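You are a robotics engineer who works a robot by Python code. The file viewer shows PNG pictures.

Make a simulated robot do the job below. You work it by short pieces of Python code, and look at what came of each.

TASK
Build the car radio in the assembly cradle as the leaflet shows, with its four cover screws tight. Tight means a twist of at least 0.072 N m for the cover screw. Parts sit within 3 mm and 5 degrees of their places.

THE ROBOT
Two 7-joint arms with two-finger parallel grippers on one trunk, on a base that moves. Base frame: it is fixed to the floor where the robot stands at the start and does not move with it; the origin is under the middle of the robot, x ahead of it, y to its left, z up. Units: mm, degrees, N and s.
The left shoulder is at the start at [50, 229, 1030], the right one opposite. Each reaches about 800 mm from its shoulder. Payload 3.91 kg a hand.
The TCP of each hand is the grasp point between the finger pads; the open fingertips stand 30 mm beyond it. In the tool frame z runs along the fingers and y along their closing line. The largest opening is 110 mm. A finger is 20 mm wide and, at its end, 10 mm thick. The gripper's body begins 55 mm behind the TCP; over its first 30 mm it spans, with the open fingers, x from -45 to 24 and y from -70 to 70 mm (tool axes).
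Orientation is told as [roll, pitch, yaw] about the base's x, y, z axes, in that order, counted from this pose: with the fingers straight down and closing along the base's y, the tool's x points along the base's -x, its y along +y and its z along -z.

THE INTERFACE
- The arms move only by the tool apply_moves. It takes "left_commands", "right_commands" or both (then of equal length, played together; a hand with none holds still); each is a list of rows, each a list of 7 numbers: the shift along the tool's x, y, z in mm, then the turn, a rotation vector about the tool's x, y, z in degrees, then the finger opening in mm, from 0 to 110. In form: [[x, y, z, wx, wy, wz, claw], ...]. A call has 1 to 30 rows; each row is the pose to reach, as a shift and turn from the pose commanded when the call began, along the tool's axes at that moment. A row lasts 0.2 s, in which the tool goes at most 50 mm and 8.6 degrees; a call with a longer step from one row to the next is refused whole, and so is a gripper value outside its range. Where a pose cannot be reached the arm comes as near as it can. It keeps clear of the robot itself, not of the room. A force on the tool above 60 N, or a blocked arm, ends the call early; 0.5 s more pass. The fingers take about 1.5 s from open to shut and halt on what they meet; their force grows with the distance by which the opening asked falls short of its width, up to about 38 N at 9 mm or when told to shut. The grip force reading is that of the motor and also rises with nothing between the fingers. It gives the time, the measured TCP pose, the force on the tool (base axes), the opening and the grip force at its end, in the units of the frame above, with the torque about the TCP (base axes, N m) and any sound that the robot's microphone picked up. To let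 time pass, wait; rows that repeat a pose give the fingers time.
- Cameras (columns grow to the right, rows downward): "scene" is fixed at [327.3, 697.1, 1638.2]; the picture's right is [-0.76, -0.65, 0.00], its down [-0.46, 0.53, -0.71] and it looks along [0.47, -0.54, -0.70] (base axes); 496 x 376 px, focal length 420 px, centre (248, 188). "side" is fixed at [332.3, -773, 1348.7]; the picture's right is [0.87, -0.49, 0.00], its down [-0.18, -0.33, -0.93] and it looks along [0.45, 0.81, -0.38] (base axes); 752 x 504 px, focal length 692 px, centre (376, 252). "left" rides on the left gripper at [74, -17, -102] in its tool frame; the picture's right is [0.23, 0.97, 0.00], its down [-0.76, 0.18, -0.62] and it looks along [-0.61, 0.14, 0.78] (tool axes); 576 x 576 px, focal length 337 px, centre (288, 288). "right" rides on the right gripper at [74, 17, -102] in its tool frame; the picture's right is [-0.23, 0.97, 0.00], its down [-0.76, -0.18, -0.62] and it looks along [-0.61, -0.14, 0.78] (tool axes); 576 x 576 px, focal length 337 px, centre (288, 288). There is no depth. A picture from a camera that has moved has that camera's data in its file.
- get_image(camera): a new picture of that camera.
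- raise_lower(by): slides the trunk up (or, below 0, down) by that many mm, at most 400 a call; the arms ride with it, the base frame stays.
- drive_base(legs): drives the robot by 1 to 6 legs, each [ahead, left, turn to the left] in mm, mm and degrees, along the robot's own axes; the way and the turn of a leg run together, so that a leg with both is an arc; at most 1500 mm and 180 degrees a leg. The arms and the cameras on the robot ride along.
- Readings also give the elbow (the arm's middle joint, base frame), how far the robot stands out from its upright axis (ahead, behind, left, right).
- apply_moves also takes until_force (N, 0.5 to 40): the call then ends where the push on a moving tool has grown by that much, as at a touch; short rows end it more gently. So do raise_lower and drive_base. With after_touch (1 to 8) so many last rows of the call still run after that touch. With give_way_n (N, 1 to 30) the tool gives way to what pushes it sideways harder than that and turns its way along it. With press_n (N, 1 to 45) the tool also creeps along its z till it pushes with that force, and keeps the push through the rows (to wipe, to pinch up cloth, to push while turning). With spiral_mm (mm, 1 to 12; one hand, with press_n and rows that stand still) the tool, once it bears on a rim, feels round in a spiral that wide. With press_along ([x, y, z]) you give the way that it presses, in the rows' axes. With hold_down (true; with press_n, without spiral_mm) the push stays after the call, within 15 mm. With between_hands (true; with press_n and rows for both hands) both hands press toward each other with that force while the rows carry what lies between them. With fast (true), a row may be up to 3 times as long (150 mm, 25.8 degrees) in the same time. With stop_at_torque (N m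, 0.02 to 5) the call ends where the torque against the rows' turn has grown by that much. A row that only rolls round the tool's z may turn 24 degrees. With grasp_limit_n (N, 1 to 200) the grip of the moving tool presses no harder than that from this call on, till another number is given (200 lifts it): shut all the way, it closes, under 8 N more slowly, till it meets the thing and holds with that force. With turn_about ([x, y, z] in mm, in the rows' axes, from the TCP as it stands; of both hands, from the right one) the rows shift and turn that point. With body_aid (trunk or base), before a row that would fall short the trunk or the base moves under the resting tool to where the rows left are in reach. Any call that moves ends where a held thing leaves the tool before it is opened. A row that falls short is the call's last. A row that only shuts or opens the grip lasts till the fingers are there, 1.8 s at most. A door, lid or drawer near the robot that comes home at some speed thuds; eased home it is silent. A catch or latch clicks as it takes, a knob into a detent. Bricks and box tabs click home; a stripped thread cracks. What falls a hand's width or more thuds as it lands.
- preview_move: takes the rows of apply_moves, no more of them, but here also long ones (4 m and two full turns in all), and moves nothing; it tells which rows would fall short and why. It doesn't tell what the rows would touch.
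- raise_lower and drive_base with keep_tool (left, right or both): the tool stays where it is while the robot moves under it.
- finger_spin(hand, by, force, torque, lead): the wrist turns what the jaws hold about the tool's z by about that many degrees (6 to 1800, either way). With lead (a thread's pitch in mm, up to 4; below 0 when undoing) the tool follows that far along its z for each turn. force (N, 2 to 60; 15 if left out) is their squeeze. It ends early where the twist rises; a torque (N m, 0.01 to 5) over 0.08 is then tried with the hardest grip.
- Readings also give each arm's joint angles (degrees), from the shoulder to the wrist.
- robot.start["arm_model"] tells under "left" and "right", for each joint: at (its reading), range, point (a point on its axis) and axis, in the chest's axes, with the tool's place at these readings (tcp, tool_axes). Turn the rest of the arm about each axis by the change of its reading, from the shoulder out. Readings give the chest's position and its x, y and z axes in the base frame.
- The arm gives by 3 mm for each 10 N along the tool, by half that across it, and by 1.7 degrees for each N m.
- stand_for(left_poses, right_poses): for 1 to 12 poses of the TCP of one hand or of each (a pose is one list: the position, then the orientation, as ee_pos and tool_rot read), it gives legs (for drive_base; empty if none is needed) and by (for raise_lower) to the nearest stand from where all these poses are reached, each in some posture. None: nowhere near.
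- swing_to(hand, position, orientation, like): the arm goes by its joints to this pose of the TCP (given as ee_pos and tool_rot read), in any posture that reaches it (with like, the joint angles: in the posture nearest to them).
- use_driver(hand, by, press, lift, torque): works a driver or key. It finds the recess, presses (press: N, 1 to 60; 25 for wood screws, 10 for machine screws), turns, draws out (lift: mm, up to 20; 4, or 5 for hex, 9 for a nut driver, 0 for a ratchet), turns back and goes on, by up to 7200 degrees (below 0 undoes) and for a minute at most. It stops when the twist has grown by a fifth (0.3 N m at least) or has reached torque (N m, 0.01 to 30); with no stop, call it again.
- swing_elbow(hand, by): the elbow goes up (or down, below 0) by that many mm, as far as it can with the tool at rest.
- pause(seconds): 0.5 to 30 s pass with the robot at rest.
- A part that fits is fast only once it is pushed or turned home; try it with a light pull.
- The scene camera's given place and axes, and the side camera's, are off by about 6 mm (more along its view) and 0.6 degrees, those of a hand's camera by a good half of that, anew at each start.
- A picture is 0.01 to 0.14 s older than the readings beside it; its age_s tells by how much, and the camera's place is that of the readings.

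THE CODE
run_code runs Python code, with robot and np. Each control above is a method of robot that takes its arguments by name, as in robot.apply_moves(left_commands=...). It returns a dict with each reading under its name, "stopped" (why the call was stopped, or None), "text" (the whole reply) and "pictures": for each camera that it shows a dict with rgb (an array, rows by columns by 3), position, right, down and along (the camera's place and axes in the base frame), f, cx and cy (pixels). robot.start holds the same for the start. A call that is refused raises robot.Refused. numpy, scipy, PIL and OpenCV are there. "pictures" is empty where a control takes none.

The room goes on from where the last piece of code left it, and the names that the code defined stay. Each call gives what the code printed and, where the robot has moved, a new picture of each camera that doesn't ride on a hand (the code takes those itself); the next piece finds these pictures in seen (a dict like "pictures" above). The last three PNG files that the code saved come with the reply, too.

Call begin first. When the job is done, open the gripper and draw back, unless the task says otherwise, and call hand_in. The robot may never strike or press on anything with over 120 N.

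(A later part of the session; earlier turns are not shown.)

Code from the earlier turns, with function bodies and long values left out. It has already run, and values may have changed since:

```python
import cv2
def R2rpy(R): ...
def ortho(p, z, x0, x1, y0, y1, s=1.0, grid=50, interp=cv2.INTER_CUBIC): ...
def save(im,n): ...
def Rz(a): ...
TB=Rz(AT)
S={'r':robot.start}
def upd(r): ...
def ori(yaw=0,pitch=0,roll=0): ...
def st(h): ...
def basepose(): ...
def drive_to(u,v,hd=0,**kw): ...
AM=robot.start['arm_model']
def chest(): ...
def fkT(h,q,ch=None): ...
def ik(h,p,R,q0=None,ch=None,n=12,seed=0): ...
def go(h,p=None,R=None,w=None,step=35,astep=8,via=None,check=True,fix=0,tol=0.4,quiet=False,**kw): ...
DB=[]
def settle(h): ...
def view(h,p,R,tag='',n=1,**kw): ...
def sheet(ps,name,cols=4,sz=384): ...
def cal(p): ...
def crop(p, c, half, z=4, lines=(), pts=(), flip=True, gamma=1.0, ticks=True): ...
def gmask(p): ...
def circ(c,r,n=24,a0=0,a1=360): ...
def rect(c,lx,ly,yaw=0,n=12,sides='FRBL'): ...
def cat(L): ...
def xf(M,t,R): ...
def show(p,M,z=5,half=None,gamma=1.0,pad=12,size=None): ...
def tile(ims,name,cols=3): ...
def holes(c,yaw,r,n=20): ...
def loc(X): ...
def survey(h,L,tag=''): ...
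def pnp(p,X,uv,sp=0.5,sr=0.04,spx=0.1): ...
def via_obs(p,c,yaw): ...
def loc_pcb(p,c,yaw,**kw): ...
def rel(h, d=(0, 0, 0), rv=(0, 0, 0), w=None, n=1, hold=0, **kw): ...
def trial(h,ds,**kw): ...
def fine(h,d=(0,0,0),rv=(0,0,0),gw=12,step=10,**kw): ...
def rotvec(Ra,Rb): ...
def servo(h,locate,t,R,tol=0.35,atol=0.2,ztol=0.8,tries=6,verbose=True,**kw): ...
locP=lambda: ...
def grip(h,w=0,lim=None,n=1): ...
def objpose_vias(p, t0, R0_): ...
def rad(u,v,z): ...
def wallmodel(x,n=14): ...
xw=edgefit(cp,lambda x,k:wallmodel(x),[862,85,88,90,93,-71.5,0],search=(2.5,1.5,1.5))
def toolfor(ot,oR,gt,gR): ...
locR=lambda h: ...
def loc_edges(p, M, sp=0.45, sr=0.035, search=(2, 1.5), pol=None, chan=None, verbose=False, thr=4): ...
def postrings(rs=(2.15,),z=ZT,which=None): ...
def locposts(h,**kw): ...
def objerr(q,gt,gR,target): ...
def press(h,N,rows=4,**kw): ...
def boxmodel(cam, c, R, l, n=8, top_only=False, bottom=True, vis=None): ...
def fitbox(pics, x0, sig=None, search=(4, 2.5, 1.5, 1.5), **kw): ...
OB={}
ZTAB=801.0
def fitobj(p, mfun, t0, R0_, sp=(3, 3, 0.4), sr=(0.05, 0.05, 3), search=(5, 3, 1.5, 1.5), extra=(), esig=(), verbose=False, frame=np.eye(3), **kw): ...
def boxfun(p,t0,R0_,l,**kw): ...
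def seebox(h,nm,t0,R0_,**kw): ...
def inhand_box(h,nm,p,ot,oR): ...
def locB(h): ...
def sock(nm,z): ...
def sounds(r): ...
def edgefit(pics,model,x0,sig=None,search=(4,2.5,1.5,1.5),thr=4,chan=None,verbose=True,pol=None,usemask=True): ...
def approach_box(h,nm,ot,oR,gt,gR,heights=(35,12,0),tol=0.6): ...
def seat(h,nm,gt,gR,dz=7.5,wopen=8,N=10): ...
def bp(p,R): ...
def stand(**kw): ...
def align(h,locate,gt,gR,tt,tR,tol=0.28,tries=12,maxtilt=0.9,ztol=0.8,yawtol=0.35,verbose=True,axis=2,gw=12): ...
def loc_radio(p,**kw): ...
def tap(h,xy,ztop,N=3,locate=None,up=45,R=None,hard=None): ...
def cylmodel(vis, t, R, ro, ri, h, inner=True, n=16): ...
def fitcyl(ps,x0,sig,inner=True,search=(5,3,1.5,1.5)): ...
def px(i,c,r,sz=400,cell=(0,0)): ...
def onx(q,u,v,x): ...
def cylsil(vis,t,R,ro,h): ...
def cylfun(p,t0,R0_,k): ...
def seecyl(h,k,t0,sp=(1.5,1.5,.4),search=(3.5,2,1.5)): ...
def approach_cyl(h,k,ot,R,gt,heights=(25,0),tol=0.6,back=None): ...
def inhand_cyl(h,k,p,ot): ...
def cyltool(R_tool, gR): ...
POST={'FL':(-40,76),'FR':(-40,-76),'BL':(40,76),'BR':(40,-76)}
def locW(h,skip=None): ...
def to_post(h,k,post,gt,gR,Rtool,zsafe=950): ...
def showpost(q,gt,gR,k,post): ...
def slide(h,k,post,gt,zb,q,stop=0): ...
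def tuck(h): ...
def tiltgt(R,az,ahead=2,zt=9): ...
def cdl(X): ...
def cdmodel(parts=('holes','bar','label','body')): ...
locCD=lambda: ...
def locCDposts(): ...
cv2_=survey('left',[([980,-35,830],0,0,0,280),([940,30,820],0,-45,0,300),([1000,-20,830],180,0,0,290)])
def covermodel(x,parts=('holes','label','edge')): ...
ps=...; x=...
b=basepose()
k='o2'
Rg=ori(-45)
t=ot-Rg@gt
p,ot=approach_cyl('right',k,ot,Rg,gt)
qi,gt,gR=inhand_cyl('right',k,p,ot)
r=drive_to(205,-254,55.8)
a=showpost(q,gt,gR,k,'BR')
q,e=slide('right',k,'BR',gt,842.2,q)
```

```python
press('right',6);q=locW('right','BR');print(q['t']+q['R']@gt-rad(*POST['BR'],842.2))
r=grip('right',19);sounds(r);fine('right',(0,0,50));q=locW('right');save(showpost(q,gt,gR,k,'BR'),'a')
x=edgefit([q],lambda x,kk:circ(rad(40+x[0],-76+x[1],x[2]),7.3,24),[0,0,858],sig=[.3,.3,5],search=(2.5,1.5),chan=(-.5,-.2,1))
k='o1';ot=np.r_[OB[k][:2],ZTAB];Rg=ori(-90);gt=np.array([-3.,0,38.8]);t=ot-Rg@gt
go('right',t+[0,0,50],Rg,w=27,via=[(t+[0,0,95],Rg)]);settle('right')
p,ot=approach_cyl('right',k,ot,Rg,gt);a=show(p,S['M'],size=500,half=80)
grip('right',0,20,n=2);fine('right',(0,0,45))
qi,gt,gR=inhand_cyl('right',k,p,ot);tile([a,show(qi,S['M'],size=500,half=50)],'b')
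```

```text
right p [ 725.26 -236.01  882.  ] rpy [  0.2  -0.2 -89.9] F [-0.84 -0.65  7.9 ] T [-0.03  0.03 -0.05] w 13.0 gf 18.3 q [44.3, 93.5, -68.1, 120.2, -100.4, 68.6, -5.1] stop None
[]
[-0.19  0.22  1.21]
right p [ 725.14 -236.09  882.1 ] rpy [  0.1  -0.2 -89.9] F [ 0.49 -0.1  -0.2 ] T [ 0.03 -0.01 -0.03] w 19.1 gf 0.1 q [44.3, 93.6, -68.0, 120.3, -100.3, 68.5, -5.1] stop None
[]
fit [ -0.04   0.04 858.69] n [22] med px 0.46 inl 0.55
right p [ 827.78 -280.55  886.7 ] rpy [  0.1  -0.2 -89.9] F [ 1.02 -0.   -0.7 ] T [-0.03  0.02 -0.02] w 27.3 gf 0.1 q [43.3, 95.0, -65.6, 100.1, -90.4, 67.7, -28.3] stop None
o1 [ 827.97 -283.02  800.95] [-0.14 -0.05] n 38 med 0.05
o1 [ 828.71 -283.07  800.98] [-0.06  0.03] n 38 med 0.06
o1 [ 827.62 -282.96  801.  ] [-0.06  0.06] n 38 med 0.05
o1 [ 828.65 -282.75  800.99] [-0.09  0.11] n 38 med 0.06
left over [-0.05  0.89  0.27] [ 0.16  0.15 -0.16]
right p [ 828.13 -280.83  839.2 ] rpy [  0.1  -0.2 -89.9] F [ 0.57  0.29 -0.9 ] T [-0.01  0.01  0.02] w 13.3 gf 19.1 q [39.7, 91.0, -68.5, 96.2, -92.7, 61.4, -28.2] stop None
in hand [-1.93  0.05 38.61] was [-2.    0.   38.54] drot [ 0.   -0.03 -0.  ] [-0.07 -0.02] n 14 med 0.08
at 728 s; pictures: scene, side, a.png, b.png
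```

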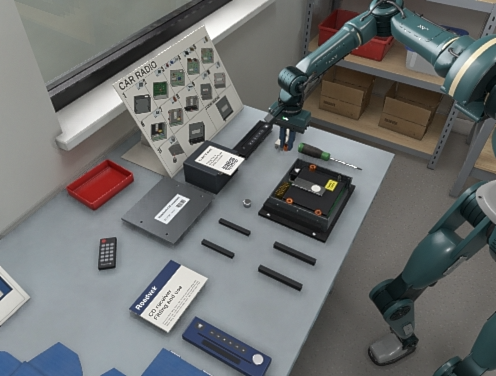

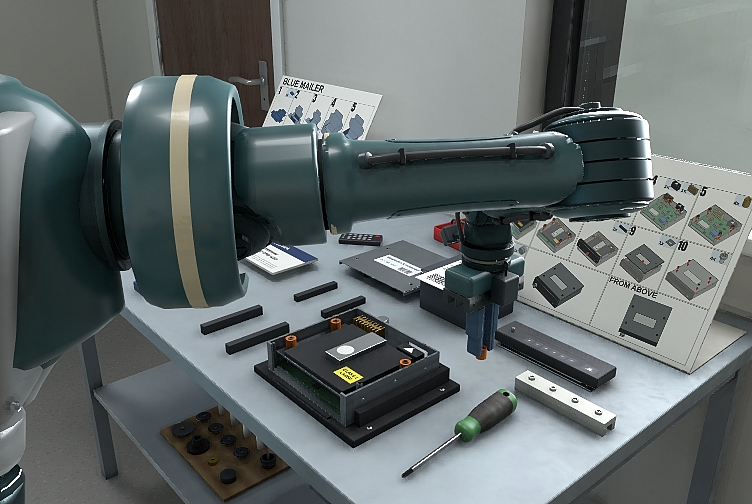

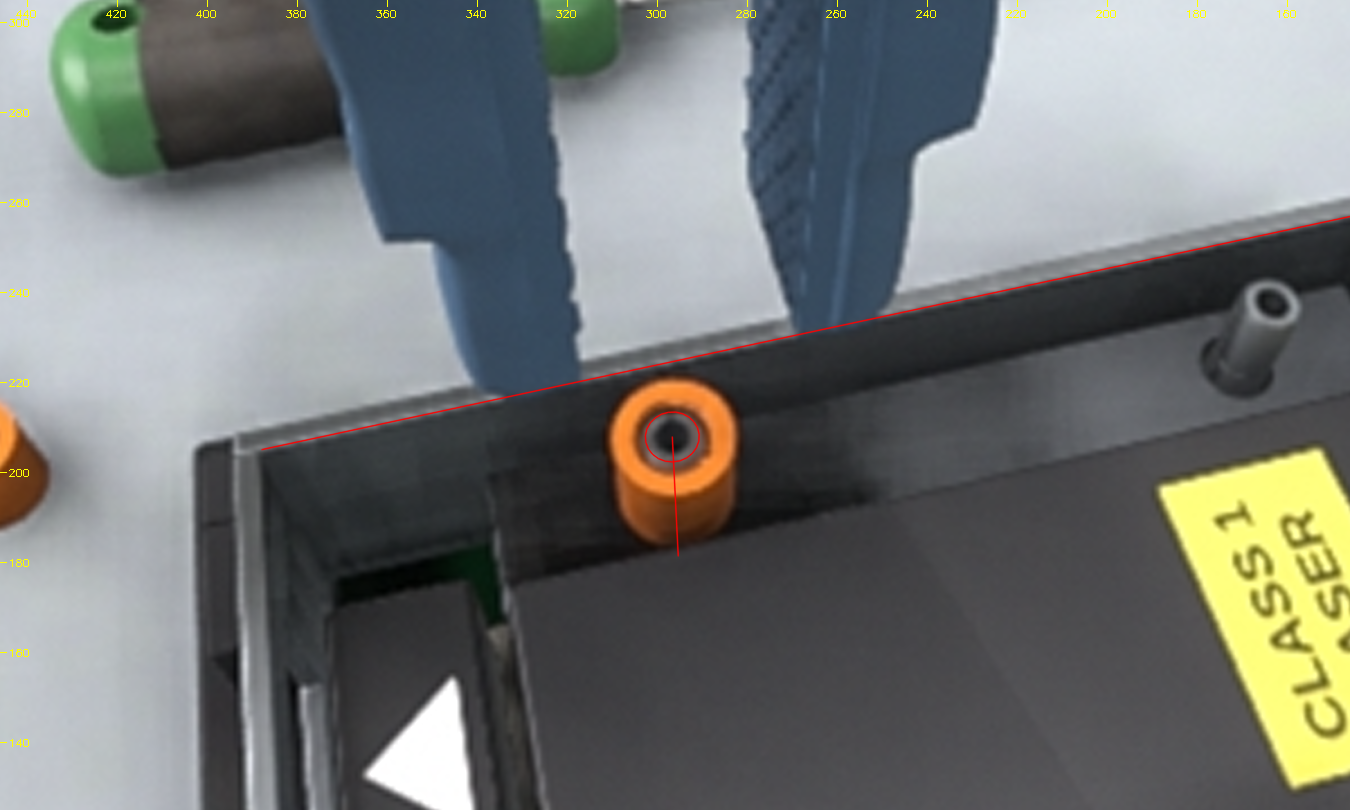

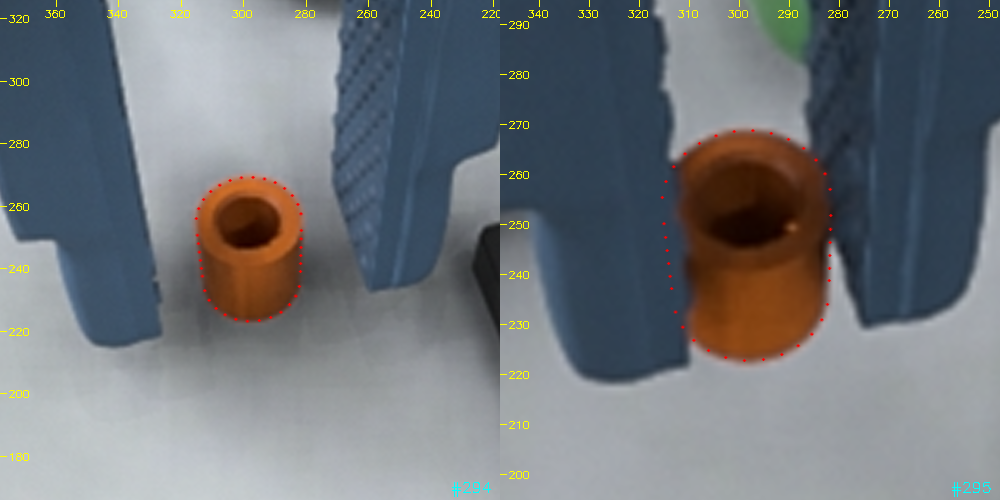

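```python
q,e,oR=to_post('right',k,'FR',gt,gR,ori(-90),zsafe=940)
assert q['ok']
q,e=slide('right',k,'FR',gt,842.6,q)
assert abs(e[2])<1.6
press('right',6);r=grip('right',18.5);sounds(r);fine('right',(0,0,50))
res=[]
for t,R in [([700,-163,960],ori(-90)),([700,-163,960],ori(-180)),([700,-163,960],ori(-45)),([710,-163,960],ori(20))]:
    res.append(loc_radio(cal(view('right',t,R,w=110))))
for nm_,pp_ in POST.items():
    def m(x,kk):
        c=rad(x[0],x[1],x[2]);v=res[kk]['position']-c;az=np.degrees(np.arctan2(v[1],v[0]));return circ(c,x[3],16,az+90,az+270)
    print(nm_,end=' ');x=edgefit(res,m,[*pp_,858.3,7.4],sig=[.7,.7,5,.2],search=(2.5,1.5),chan=(-.5,-.2,1))
save(crop(res[3],(288,190),(288,190),2.4),'a')
```

```text
right p [ 644.73 -241.3   922.3 ] rpy [  0.1   0.1 -89.9] F [-0.1  -0.49  0.2 ] T [ 0.   -0.04 -0.04] w 13.3 gf 18.0 q [40.1, 98.9, -60.5, 138.5, -100.8, 71.5, 9.0] stop None
 align 1 e [-0.51 -0.    0.09] rv [-0.26  0.08 -0.05] res 0.11 49 OK
 align 2 e [-0.39 -0.07 -0.64] rv [-0.29  0.06 -0.12] res 0.12 45 OK
STOP stopped in row 10 (right hand): the force on the tool changed by as much as was asked; the commanded pose now lies on the row's line, as far along as the tool got
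["stopped in row 10 (right hand): the force on the tool changed by as much as was asked; the commanded pose now lies on the row's line, as far along as the tool got"]
right p [ 645.95 -237.26  881.9 ] rpy [  0.1   0.1 -89.8] F [-0.04  0.31  0.3 ] T [ 0.01  0.03 -0.03] w 13.3 gf 18.4 q [35.8, 94.8, -64.3, 135.4, -108.4, 67.4, 11.0] stop stopped in row 10 (right hand): the force on the tool changed by as much as was asked; the commanded pose now lies on the row's line, as far along as the tool got
spacer at [-0.   -0.23  0.44]
right p [ 645.95 -237.26  881.8 ] rpy [  0.2   0.1 -89.8] F [0.1  0.49 5.4 ] T [-0.03  0.01 -0.01] w 13.3 gf 18.2 q [35.8, 94.7, -64.3, 135.4, -108.4, 67.5, 11.0] stop None
[]
right p [ 645.83 -237.34  881.9 ] rpy [  0.1   0.1 -89.8] F [ 0.12  0.08 -0.2 ] T [-0.02 -0.04 -0.02] w 18.4 gf 0.1 q [35.8, 94.8, -64.3, 135.5, -108.4, 67.4, 11.1] stop None
[]
FL fit [-40.33  76.09 857.99   7.38] n [16, 14, 0, 16] med px 0.20 inl 0.96
FR fit [-39.75 -76.41 860.62   7.33] n [16, 6, 15, 15] med px 0.38 inl 0.65
BL fit [ 39.46  76.02 859.19   7.64] n [9, 16, 16, 15] med px 0.16 inl 0.80
BR fit [ 40.34 -75.76 860.19   7.35] n [14, 15, 13, 14] med px 0.36 inl 0.66
at 755 s; pictures: scene, side, a.png
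```

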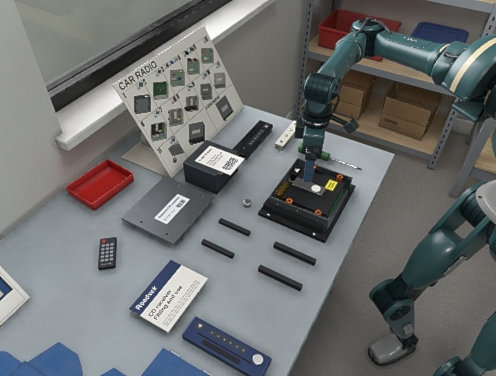

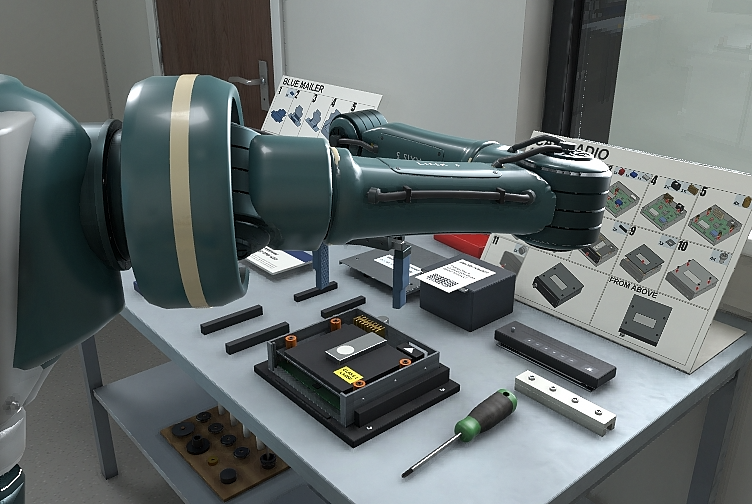

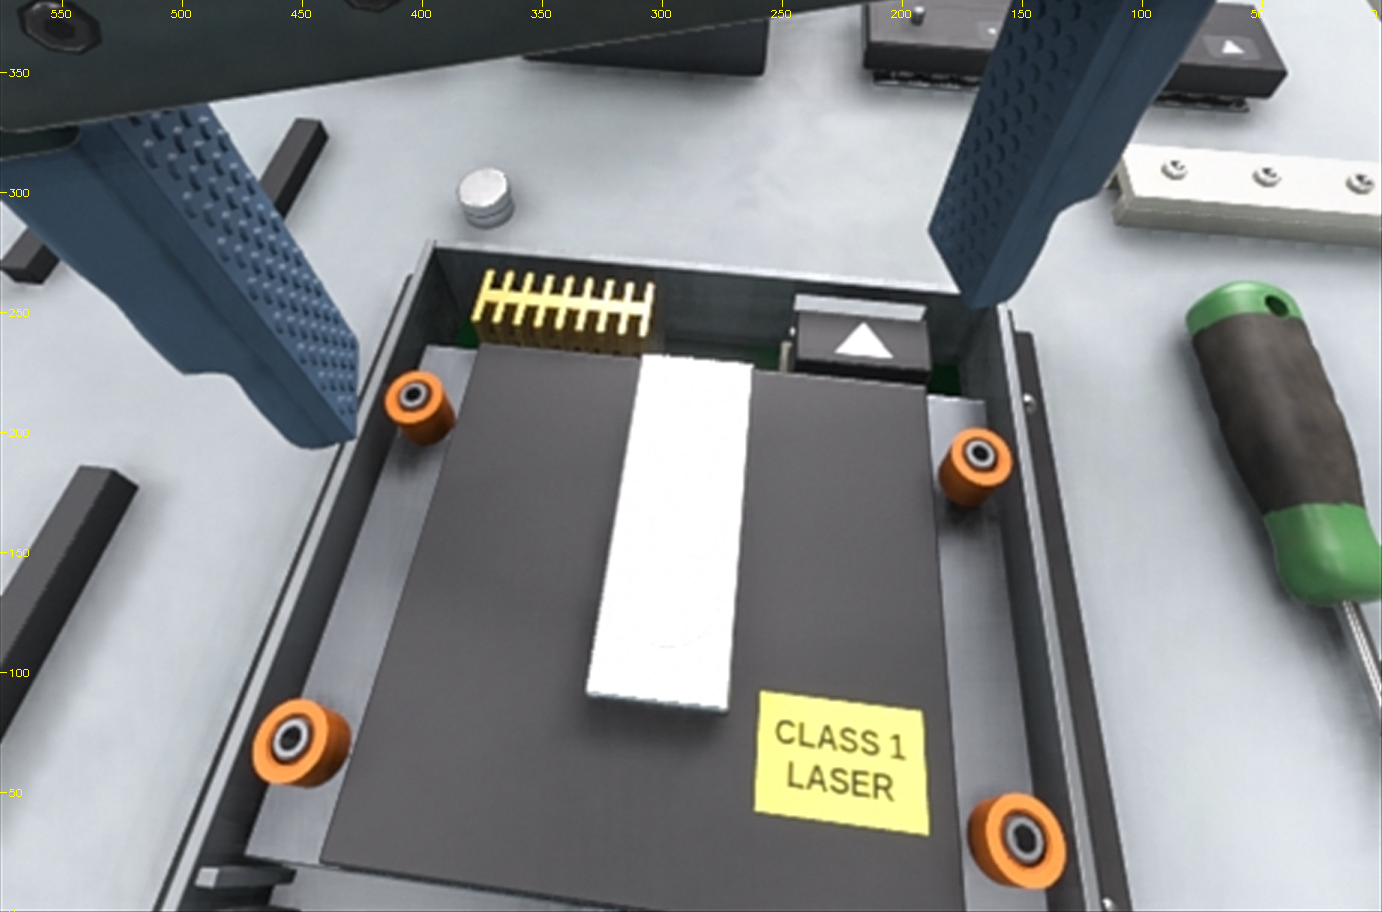

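```python
go('right',[800,-300,980],ori(0))
r=drive_to(255,-254,55.5)
fp_=survey('right',[([955,-311,826],0,0,0,270),([955,-311,826],-90,0,0,270),([955,-311,826],-180,0,0,270),([945,-390,815],0,-55,0,215),([945,-240,815],10,-55,0,225)])
tile([crop(cal(p_),(288,190),(288,190),1.35,gamma=0.7) for p_ in fp_[:3]],'a',2)
save(np.vstack([crop(cal(p_),(288,190),(200,70),4,gamma=0.6) for p_ in fp_[3:]]),'b')
```

```text
right p [ 802.62 -300.06  981.6 ] rpy [-0.3  0.1  0.3] F [-0.65  0.84  0.7 ] T [ 0.01 -0.04 -0.02] w 110.0 gf 0.0 q [45.1, 107.1, -56.4, 110.3, -82.1, 76.9, -118.5] stop None
base [ 253.04 -255.76   56.  ] None
306 [ 934.21 -305.17  977.7 ] [44.2, 96.2, -50.8, 88.5, -85.6, 83.6, -130.3]
307 [ 958.33 -292.29  976.9 ] [44.2, 88.9, -45.3, 80.3, -90.5, 88.9, -43.5]
308 [ 977.77 -316.3   976.3 ] [42.5, 89.1, -43.7, 74.7, -89.9, 88.9, 40.9]
0 -55 [ 862.91 -389.92  871.37] right hand would fall short: row 20, 21, 22, 23 (row 20: joint 5 at its end (1 is at the shoulder); short by 6.0 mm and 7.0 degrees; another posture of the arm reaches the last pose; with body_aid the robot looks for a place from which the rows are in reach)
309 [ 853.9  -253.18  872.8 ] [-23.5, 94.3, -25.9, 126.9, -1.1, -71.6, 126.2]
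at 771 s; pictures: scene, side, a.png, b.png
```

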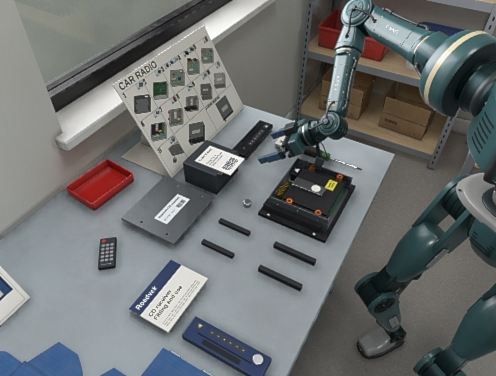

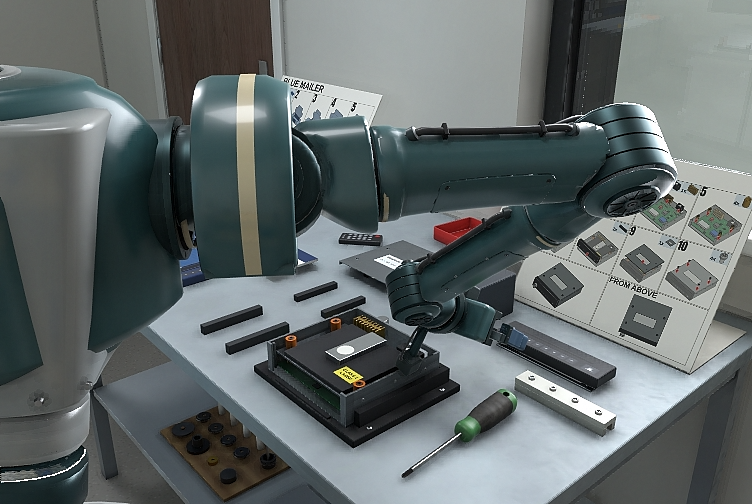

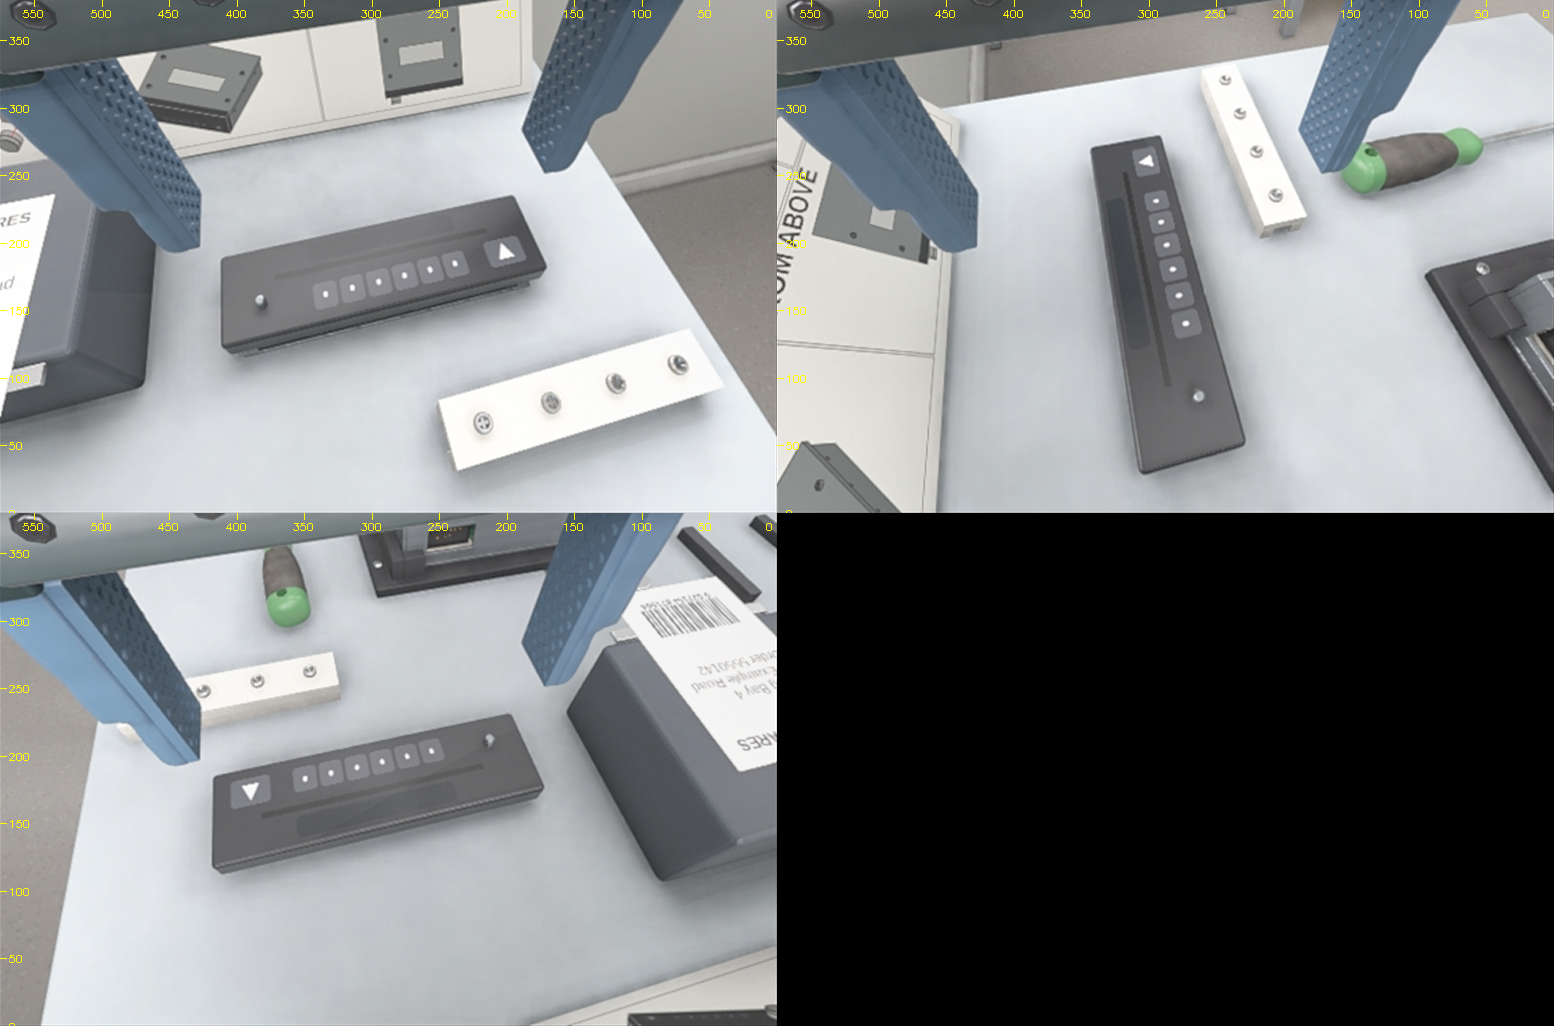

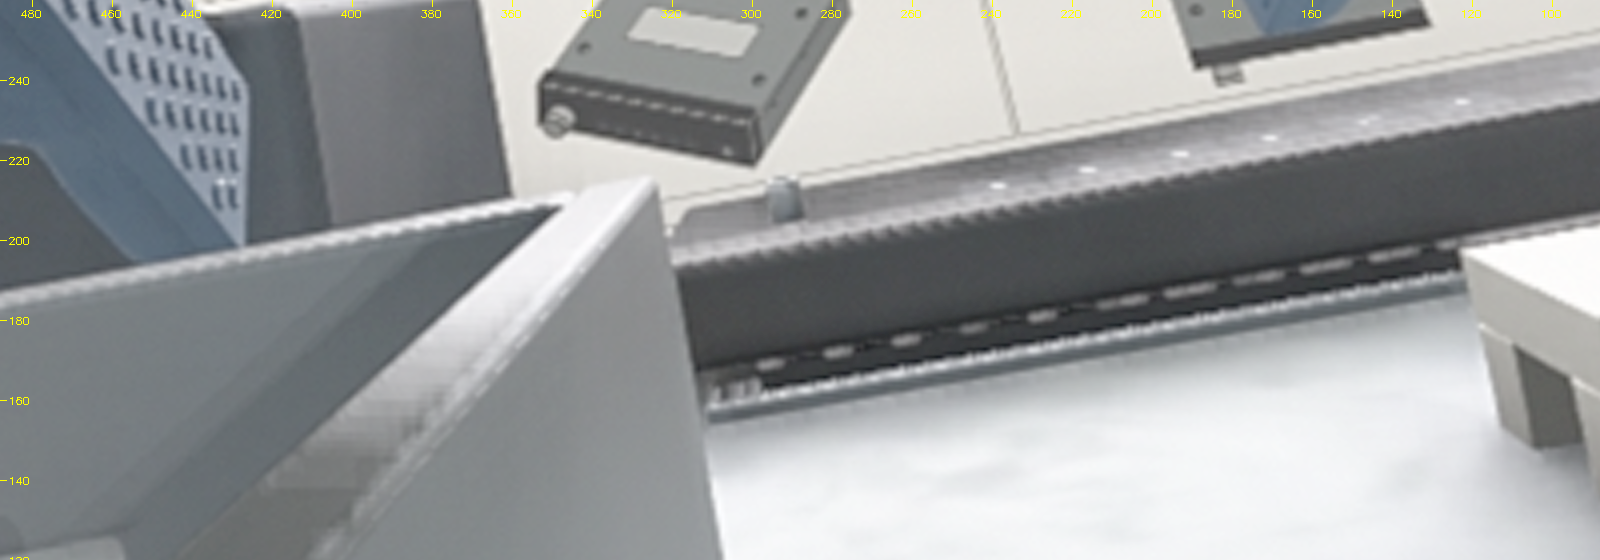

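```python
upd(robot.pause(seconds=1));st('right');print(cal(309)['position'],R2rpy(cal(309)['R']))
im=robot.get_image(camera='side')['pictures']['side']['rgb'];a=cv2.resize(im[280:440,330:530],None,fx=5,fy=5,interpolation=cv2.INTER_CUBIC);save(a,'a')
r=rel('right',(0,0,110),n=6);sounds(r);st('right')
```

```text
right p [ 854.  -253.2  872.8] rpy [ -0.8 -55.2  10.4] F [-0.08 -0.9   0.6 ] T [-0.01 -0.03 -0.04] w 110.0 gf 0.1 q [-23.5, 94.3, -25.9, 126.9, -1.1, -71.6, 126.2] stop None
[ 727.54 -261.18  866.02] [ -0.83 -55.09  10.53]
[]
right p [ 855.63 -252.2   983.1 ] rpy [ -0.8 -55.2  10.5] F [-0.1   0.02 -0.2 ] T [-0.02 -0.01  0.01] w 110.0 gf 0.1 q [-9.7, 123.4, -33.9, 138.2, 14.9, -63.2, 137.6] stop None
at 774 s; pictures: scene, side, a.png
```

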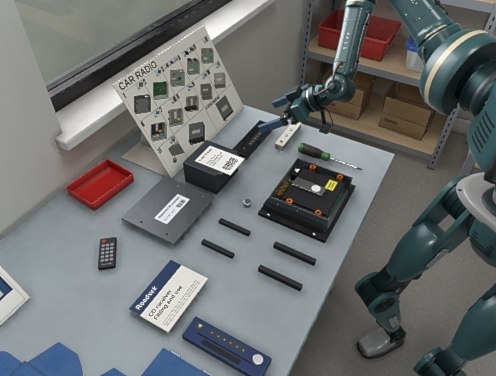

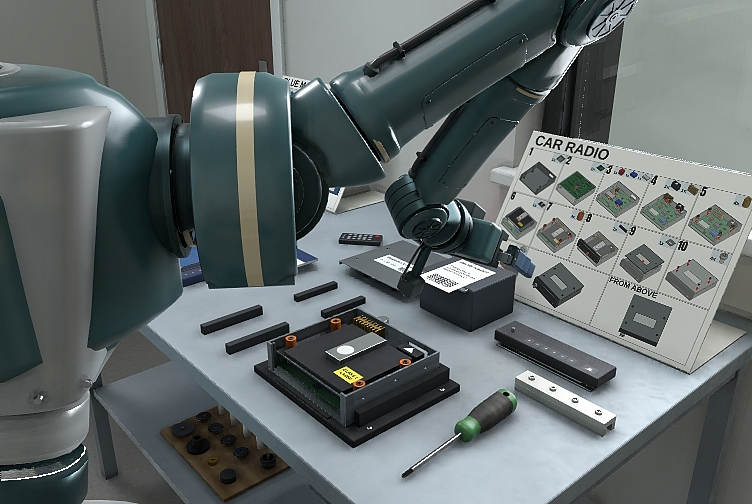

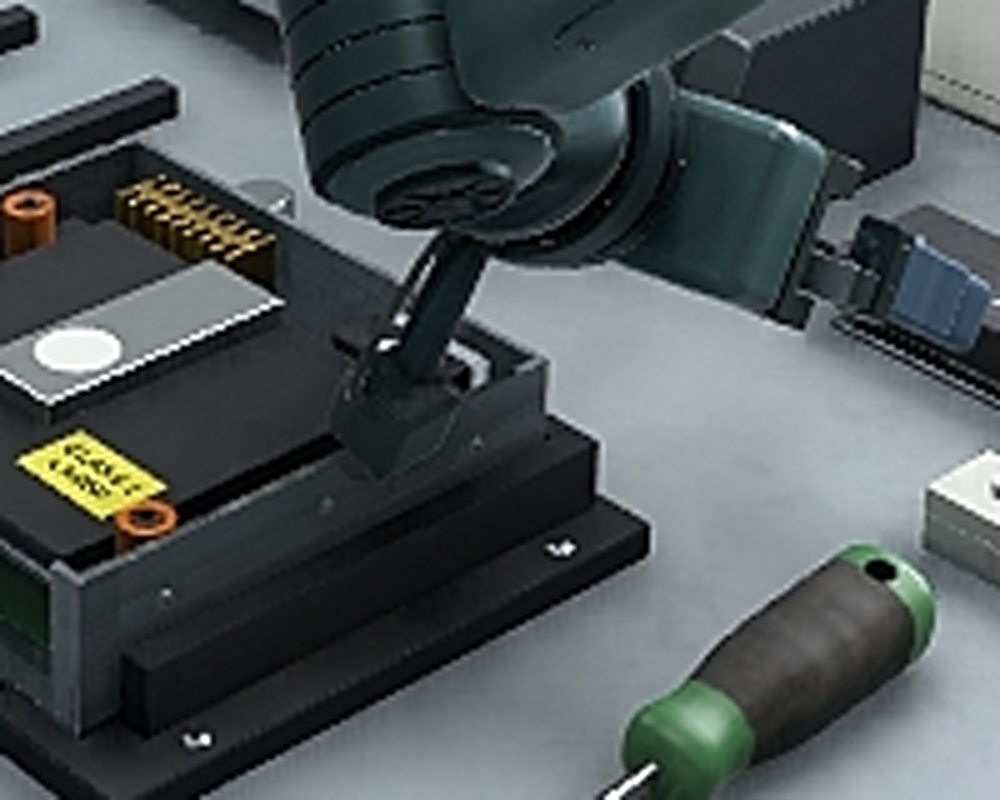

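```python
import inspect
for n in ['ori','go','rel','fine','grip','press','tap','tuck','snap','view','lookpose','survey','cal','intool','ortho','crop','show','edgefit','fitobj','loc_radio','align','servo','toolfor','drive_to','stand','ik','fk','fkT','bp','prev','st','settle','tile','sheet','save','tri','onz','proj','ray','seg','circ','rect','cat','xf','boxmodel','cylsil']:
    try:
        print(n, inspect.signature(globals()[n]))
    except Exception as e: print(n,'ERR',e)
st('right'); st('left'); print(basepose(), chest())
print(S['r'].keys())
```

```text
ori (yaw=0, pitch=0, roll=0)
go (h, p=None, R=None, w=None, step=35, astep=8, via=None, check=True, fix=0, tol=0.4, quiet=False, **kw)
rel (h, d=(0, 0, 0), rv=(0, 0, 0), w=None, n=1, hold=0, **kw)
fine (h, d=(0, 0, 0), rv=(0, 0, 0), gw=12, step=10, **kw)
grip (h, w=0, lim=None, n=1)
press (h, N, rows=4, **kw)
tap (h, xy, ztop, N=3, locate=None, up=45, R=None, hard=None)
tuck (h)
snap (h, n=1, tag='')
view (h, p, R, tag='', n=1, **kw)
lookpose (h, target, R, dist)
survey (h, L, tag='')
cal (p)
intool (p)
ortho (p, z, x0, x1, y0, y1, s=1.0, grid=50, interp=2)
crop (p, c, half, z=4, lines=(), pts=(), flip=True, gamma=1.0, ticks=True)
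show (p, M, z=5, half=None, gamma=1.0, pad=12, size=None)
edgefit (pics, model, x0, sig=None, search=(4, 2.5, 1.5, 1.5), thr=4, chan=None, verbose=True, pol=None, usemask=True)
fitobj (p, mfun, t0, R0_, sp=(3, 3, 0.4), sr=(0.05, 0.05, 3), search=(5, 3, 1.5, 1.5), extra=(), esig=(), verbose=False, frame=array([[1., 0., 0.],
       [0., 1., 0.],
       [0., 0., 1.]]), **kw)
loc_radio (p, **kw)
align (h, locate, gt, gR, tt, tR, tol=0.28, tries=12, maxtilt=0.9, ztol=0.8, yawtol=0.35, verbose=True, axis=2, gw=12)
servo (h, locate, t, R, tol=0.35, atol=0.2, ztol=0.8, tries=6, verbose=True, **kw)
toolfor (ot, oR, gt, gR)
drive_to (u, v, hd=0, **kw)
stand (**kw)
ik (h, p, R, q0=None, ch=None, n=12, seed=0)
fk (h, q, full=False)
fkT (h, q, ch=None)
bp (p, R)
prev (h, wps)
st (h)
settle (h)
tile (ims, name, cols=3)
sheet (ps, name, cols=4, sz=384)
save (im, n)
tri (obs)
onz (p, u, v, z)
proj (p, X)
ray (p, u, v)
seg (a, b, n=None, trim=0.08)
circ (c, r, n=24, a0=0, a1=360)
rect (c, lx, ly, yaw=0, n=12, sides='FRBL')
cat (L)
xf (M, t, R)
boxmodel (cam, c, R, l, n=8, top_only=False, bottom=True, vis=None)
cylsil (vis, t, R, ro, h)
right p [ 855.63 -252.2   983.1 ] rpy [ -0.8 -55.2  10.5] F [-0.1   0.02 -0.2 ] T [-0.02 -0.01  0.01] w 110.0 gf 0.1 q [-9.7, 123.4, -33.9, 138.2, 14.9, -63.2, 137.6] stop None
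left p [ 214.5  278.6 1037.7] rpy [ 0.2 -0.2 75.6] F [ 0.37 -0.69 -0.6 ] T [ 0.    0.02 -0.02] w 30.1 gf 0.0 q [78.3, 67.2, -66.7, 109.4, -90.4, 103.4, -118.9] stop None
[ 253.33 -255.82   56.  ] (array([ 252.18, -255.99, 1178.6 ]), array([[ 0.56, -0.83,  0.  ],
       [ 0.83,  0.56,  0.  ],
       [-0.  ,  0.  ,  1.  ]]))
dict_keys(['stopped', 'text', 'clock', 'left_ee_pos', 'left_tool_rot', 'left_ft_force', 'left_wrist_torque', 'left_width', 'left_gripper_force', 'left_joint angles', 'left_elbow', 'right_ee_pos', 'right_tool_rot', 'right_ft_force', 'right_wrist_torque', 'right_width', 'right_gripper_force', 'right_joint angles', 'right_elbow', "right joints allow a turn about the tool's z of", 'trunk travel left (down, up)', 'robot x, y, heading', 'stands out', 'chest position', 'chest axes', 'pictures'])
at 774 s; pictures: none, as the robot has not moved
```

```python
print(TB.T@np.array(S['r']['right_elbow']))
print(S['r']['trunk travel left (down, up)'])
q=S['r']['right_joint angles'];print(fkT('right',q)[2].round())
print(AM['right']['range'])
for p,R in [([720,-330,1080],ori(0)),([720,-330,1080],ori(-30)),([700,-400,1100],ori(20))]:
    for s,e in ik('right',p,R,q0=[45,100,-55,100,-85,80,-120],n=6): print(np.round(s),np.round(e))
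    print()
sc=robot.get_image(camera='scene')['pictures']['scene'];sd=robot.get_image(camera='side')['pictures']['side']
save(sc['rgb'],'a');save(sd['rgb'],'b')
sheet([DB[i] for i in (306,307,308,309,52,55,58,61)],'c')
```

```text
[ 712.3  -456.09 1334.7 ]
[-398.0, 105.0]
[[ 416. -307. 1179.]
 [ 470. -343. 1179.]
 [ 539. -380. 1229.]
 [ 713. -457. 1335.]
 [ 723. -399. 1256.]
 [ 701. -280. 1092.]
 [ 745. -272. 1060.]]
[[-66.0, 170.0], [-23.0, 147.0], [-147.0, 147.0], [2.0, 144.0], [-164.0, 164.0], [-115.0, 115.0], [-172.0, 172.0]]
[  47.  134.  -45.  136.  -62.   77. -115.] [ 582. -590. 1331.]
[ 74. 121. -58. 136. 109. -97.  74.] [ 620. -611. 1228.]
[  46.  135.  -45.  136.  -62.   76. -115.] [ 581. -590. 1332.]

[ 44. 136. -45. 136. -61.  74. -86.] [ 577. -584. 1343.]
[ 66. 124. -54. 136. -69.  92. -78.] [ 611. -610. 1253.]
[ 61. 126. -51. 136. -68.  88. -79.] [ 605. -608. 1271.]
[ 54. 130. -48. 136. 114. -83.  99.] [ 594. -602. 1298.]
[ 43. 137. -45. 136. -61.  73. -86.] [ 576. -582. 1346.]

[  65.  145.  -55.  137.  -62.   88. -147.] [ 506. -630. 1293.]
[ 65. 145. -55. 137. 118. -88.  33.] [ 506. -630. 1293.]
[153.  -8.  96. 137.  35.  54. 110.] [ 530. -215. 1455.]
[  65.  145.  -55.  137.  -62.   88. -147.] [ 506. -630. 1293.]
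at 774 s; pictures: a.png, b.png, c.png
```

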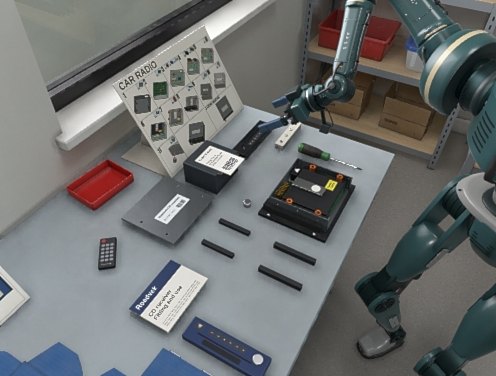

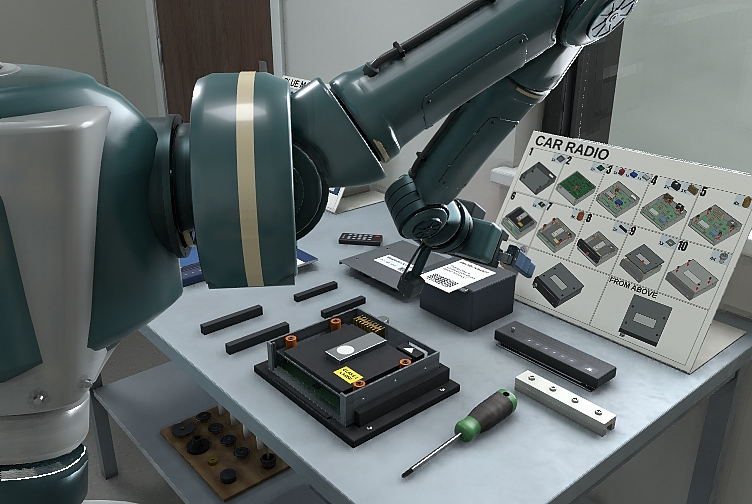

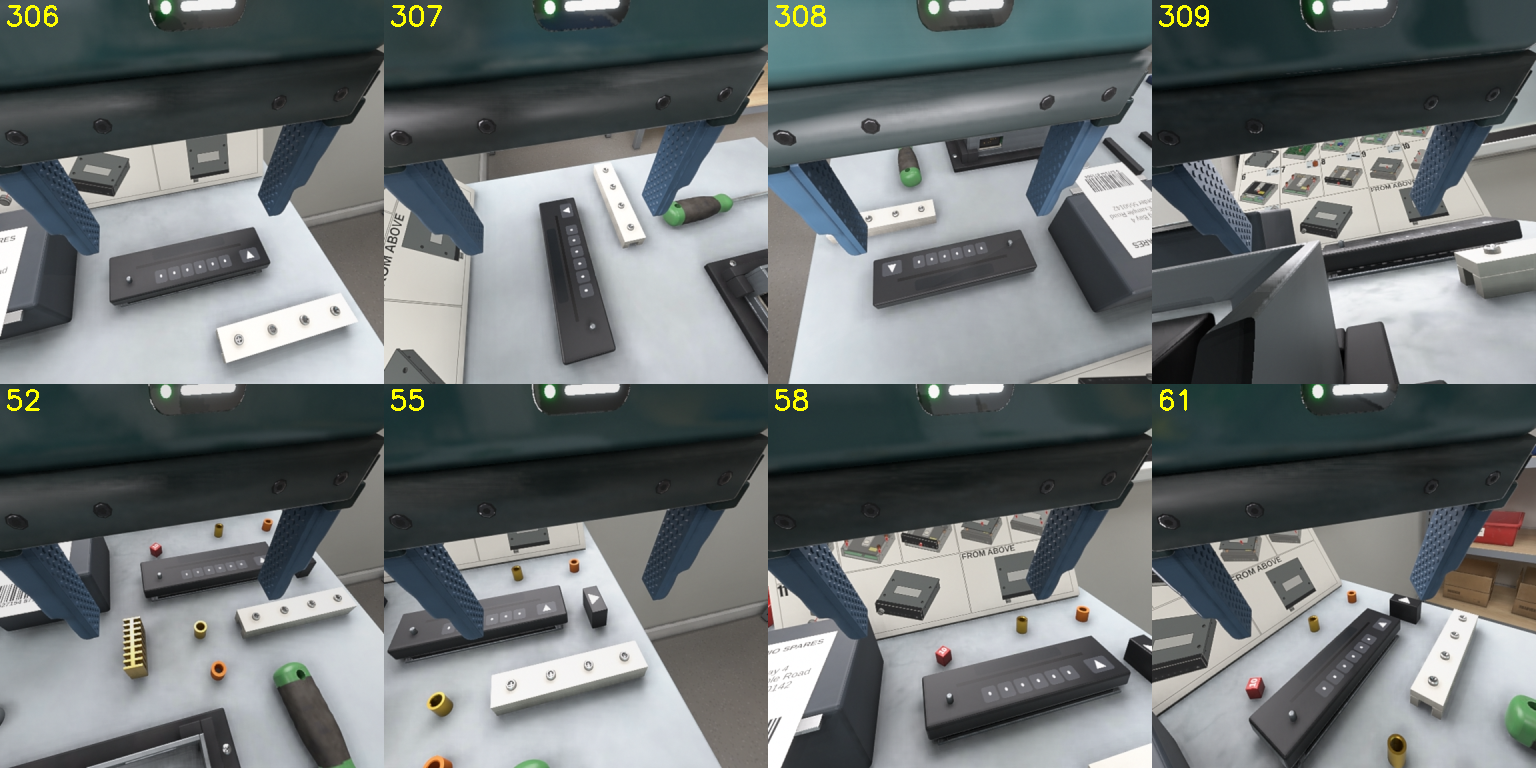

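```python
upd(robot.raise_lower(by=90));st('right')
try:
    go('right',[820,-330,1090],None)
except RuntimeError as e: print(e)
tp=[740,-380,1120]
sol=ik('right',tp,ori(-10),q0=[45,110,-50,120,-70,80,-110],n=3)
for s,e in sol: print(np.round(s),np.round(e))
b=bp(tp,ori(-10))
try:
    r=upd(robot.swing_to(hand='right',position=b[:3],orientation=b[3:],like=[50,115,-50,125,-72,82,-110]));st('right');sounds(r)
except robot.Refused as e: print(e)
print(chest()[0])
```

```text
right p [ 855.53 -253.2  1072.2 ] rpy [ -0.8 -55.2  10.5] F [-0.18 -0.37 -0.2 ] T [ 0.02 -0.01  0.02] w 110.0 gf 0.0 q [-9.7, 123.6, -34.1, 138.3, 14.7, -63.1, 137.8] stop None
right hand would fall short: row 2, 3 (row 2: joint 4 at its end (1 is at the shoulder); short by 11.0 mm and 0.0 degrees; the last pose is in reach with the trunk moved by -200.0 mm; with body_aid the robot looks for a place from which the rows are in reach)
[  50.  138.  -64.  134.  -71.   68. -115.] [ 563. -599. 1417.]
[ -64.   52.   86.  134.  -90.  113. -107.] [ 595. -616. 1191.]
[  39.  142.  -62.  134.  -65.   59. -119.] [ 561. -573. 1456.]
right p [ 741.29 -380.63 1120.8 ] rpy [-0.1 -0.1 -9.8] F [ 0.71 -0.04  0.  ] T [ 0.01 -0.01 -0.01] w 110.0 gf 0.0 q [53.9, 136.1, -65.2, 133.9, -72.7, 71.5, -113.6] stop None
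[]
[ 252.12 -254.76 1268.5 ]
at 781 s; pictures: scene, side
```

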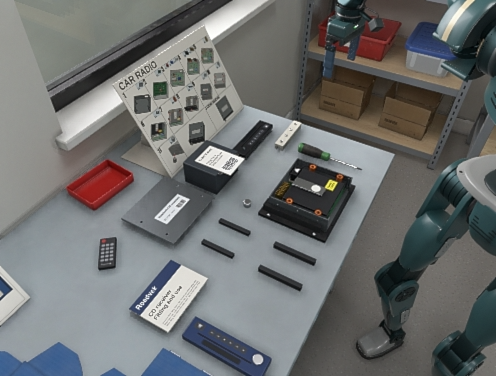

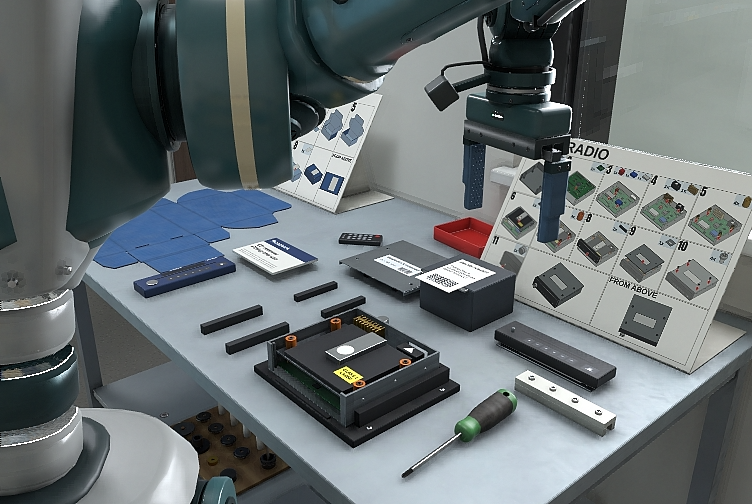

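```python
go('right',[790,-330,1090],ori(-10))
upd(robot.raise_lower(by=-90));st('right')
ps=survey('right',[(rad(0,0,850),0,0,0,270),(rad(0,0,850),-90,0,0,270)])
ims=[]
for p in ps:
    q=loc_radio(cal(p),verbose=True);ims.append(show(q,cat([postrings(),wallmodel(xw)]),size=760))
tile(ims,'a',2)
tile([crop(DB[309],(170,240),(170,80),4.4,gamma=0.6)],'b')
tile([crop(DB[58],(200,120),(180,110),4.2,gamma=0.6)],'c')
```

```text
right p [ 786.03 -327.73 1087.9 ] rpy [ -0.1   0.  -10.1] F [ 0.29 -0.57  0.1 ] T [-0.04 -0.    0.01] w 110.0 gf 0.2 q [47.2, 119.6, -60.3, 125.1, -78.5, 71.9, -105.2] stop None
right p [ 786.75 -328.18  998.  ] rpy [ -0.   -0.1 -10.1] F [0.22 0.06 0.4 ] T [ 0.01  0.01 -0.04] w 110.0 gf 0.0 q [47.8, 119.4, -61.2, 125.1, -79.2, 71.6, -105.0] stop None
310 [ 665.43 -158.86  998.5 ] [47.2, 73.3, -41.4, 135.6, -93.0, 102.6, -67.2]
311 [ 690.4  -144.82 1002.9 ] [47.8, 70.1, -40.0, 129.1, -94.3, 105.9, 18.3]
fit [-0.88  0.36 -0.29  0.01  0.02 -0.02] n [143] med px 0.17 inl 0.94
fit [ 0.6   1.09  0.28  0.01 -0.01 -0.02] n [154] med px 0.13 inl 0.95
at 789 s; pictures: scene, side, a.png, b.png, c.png
```

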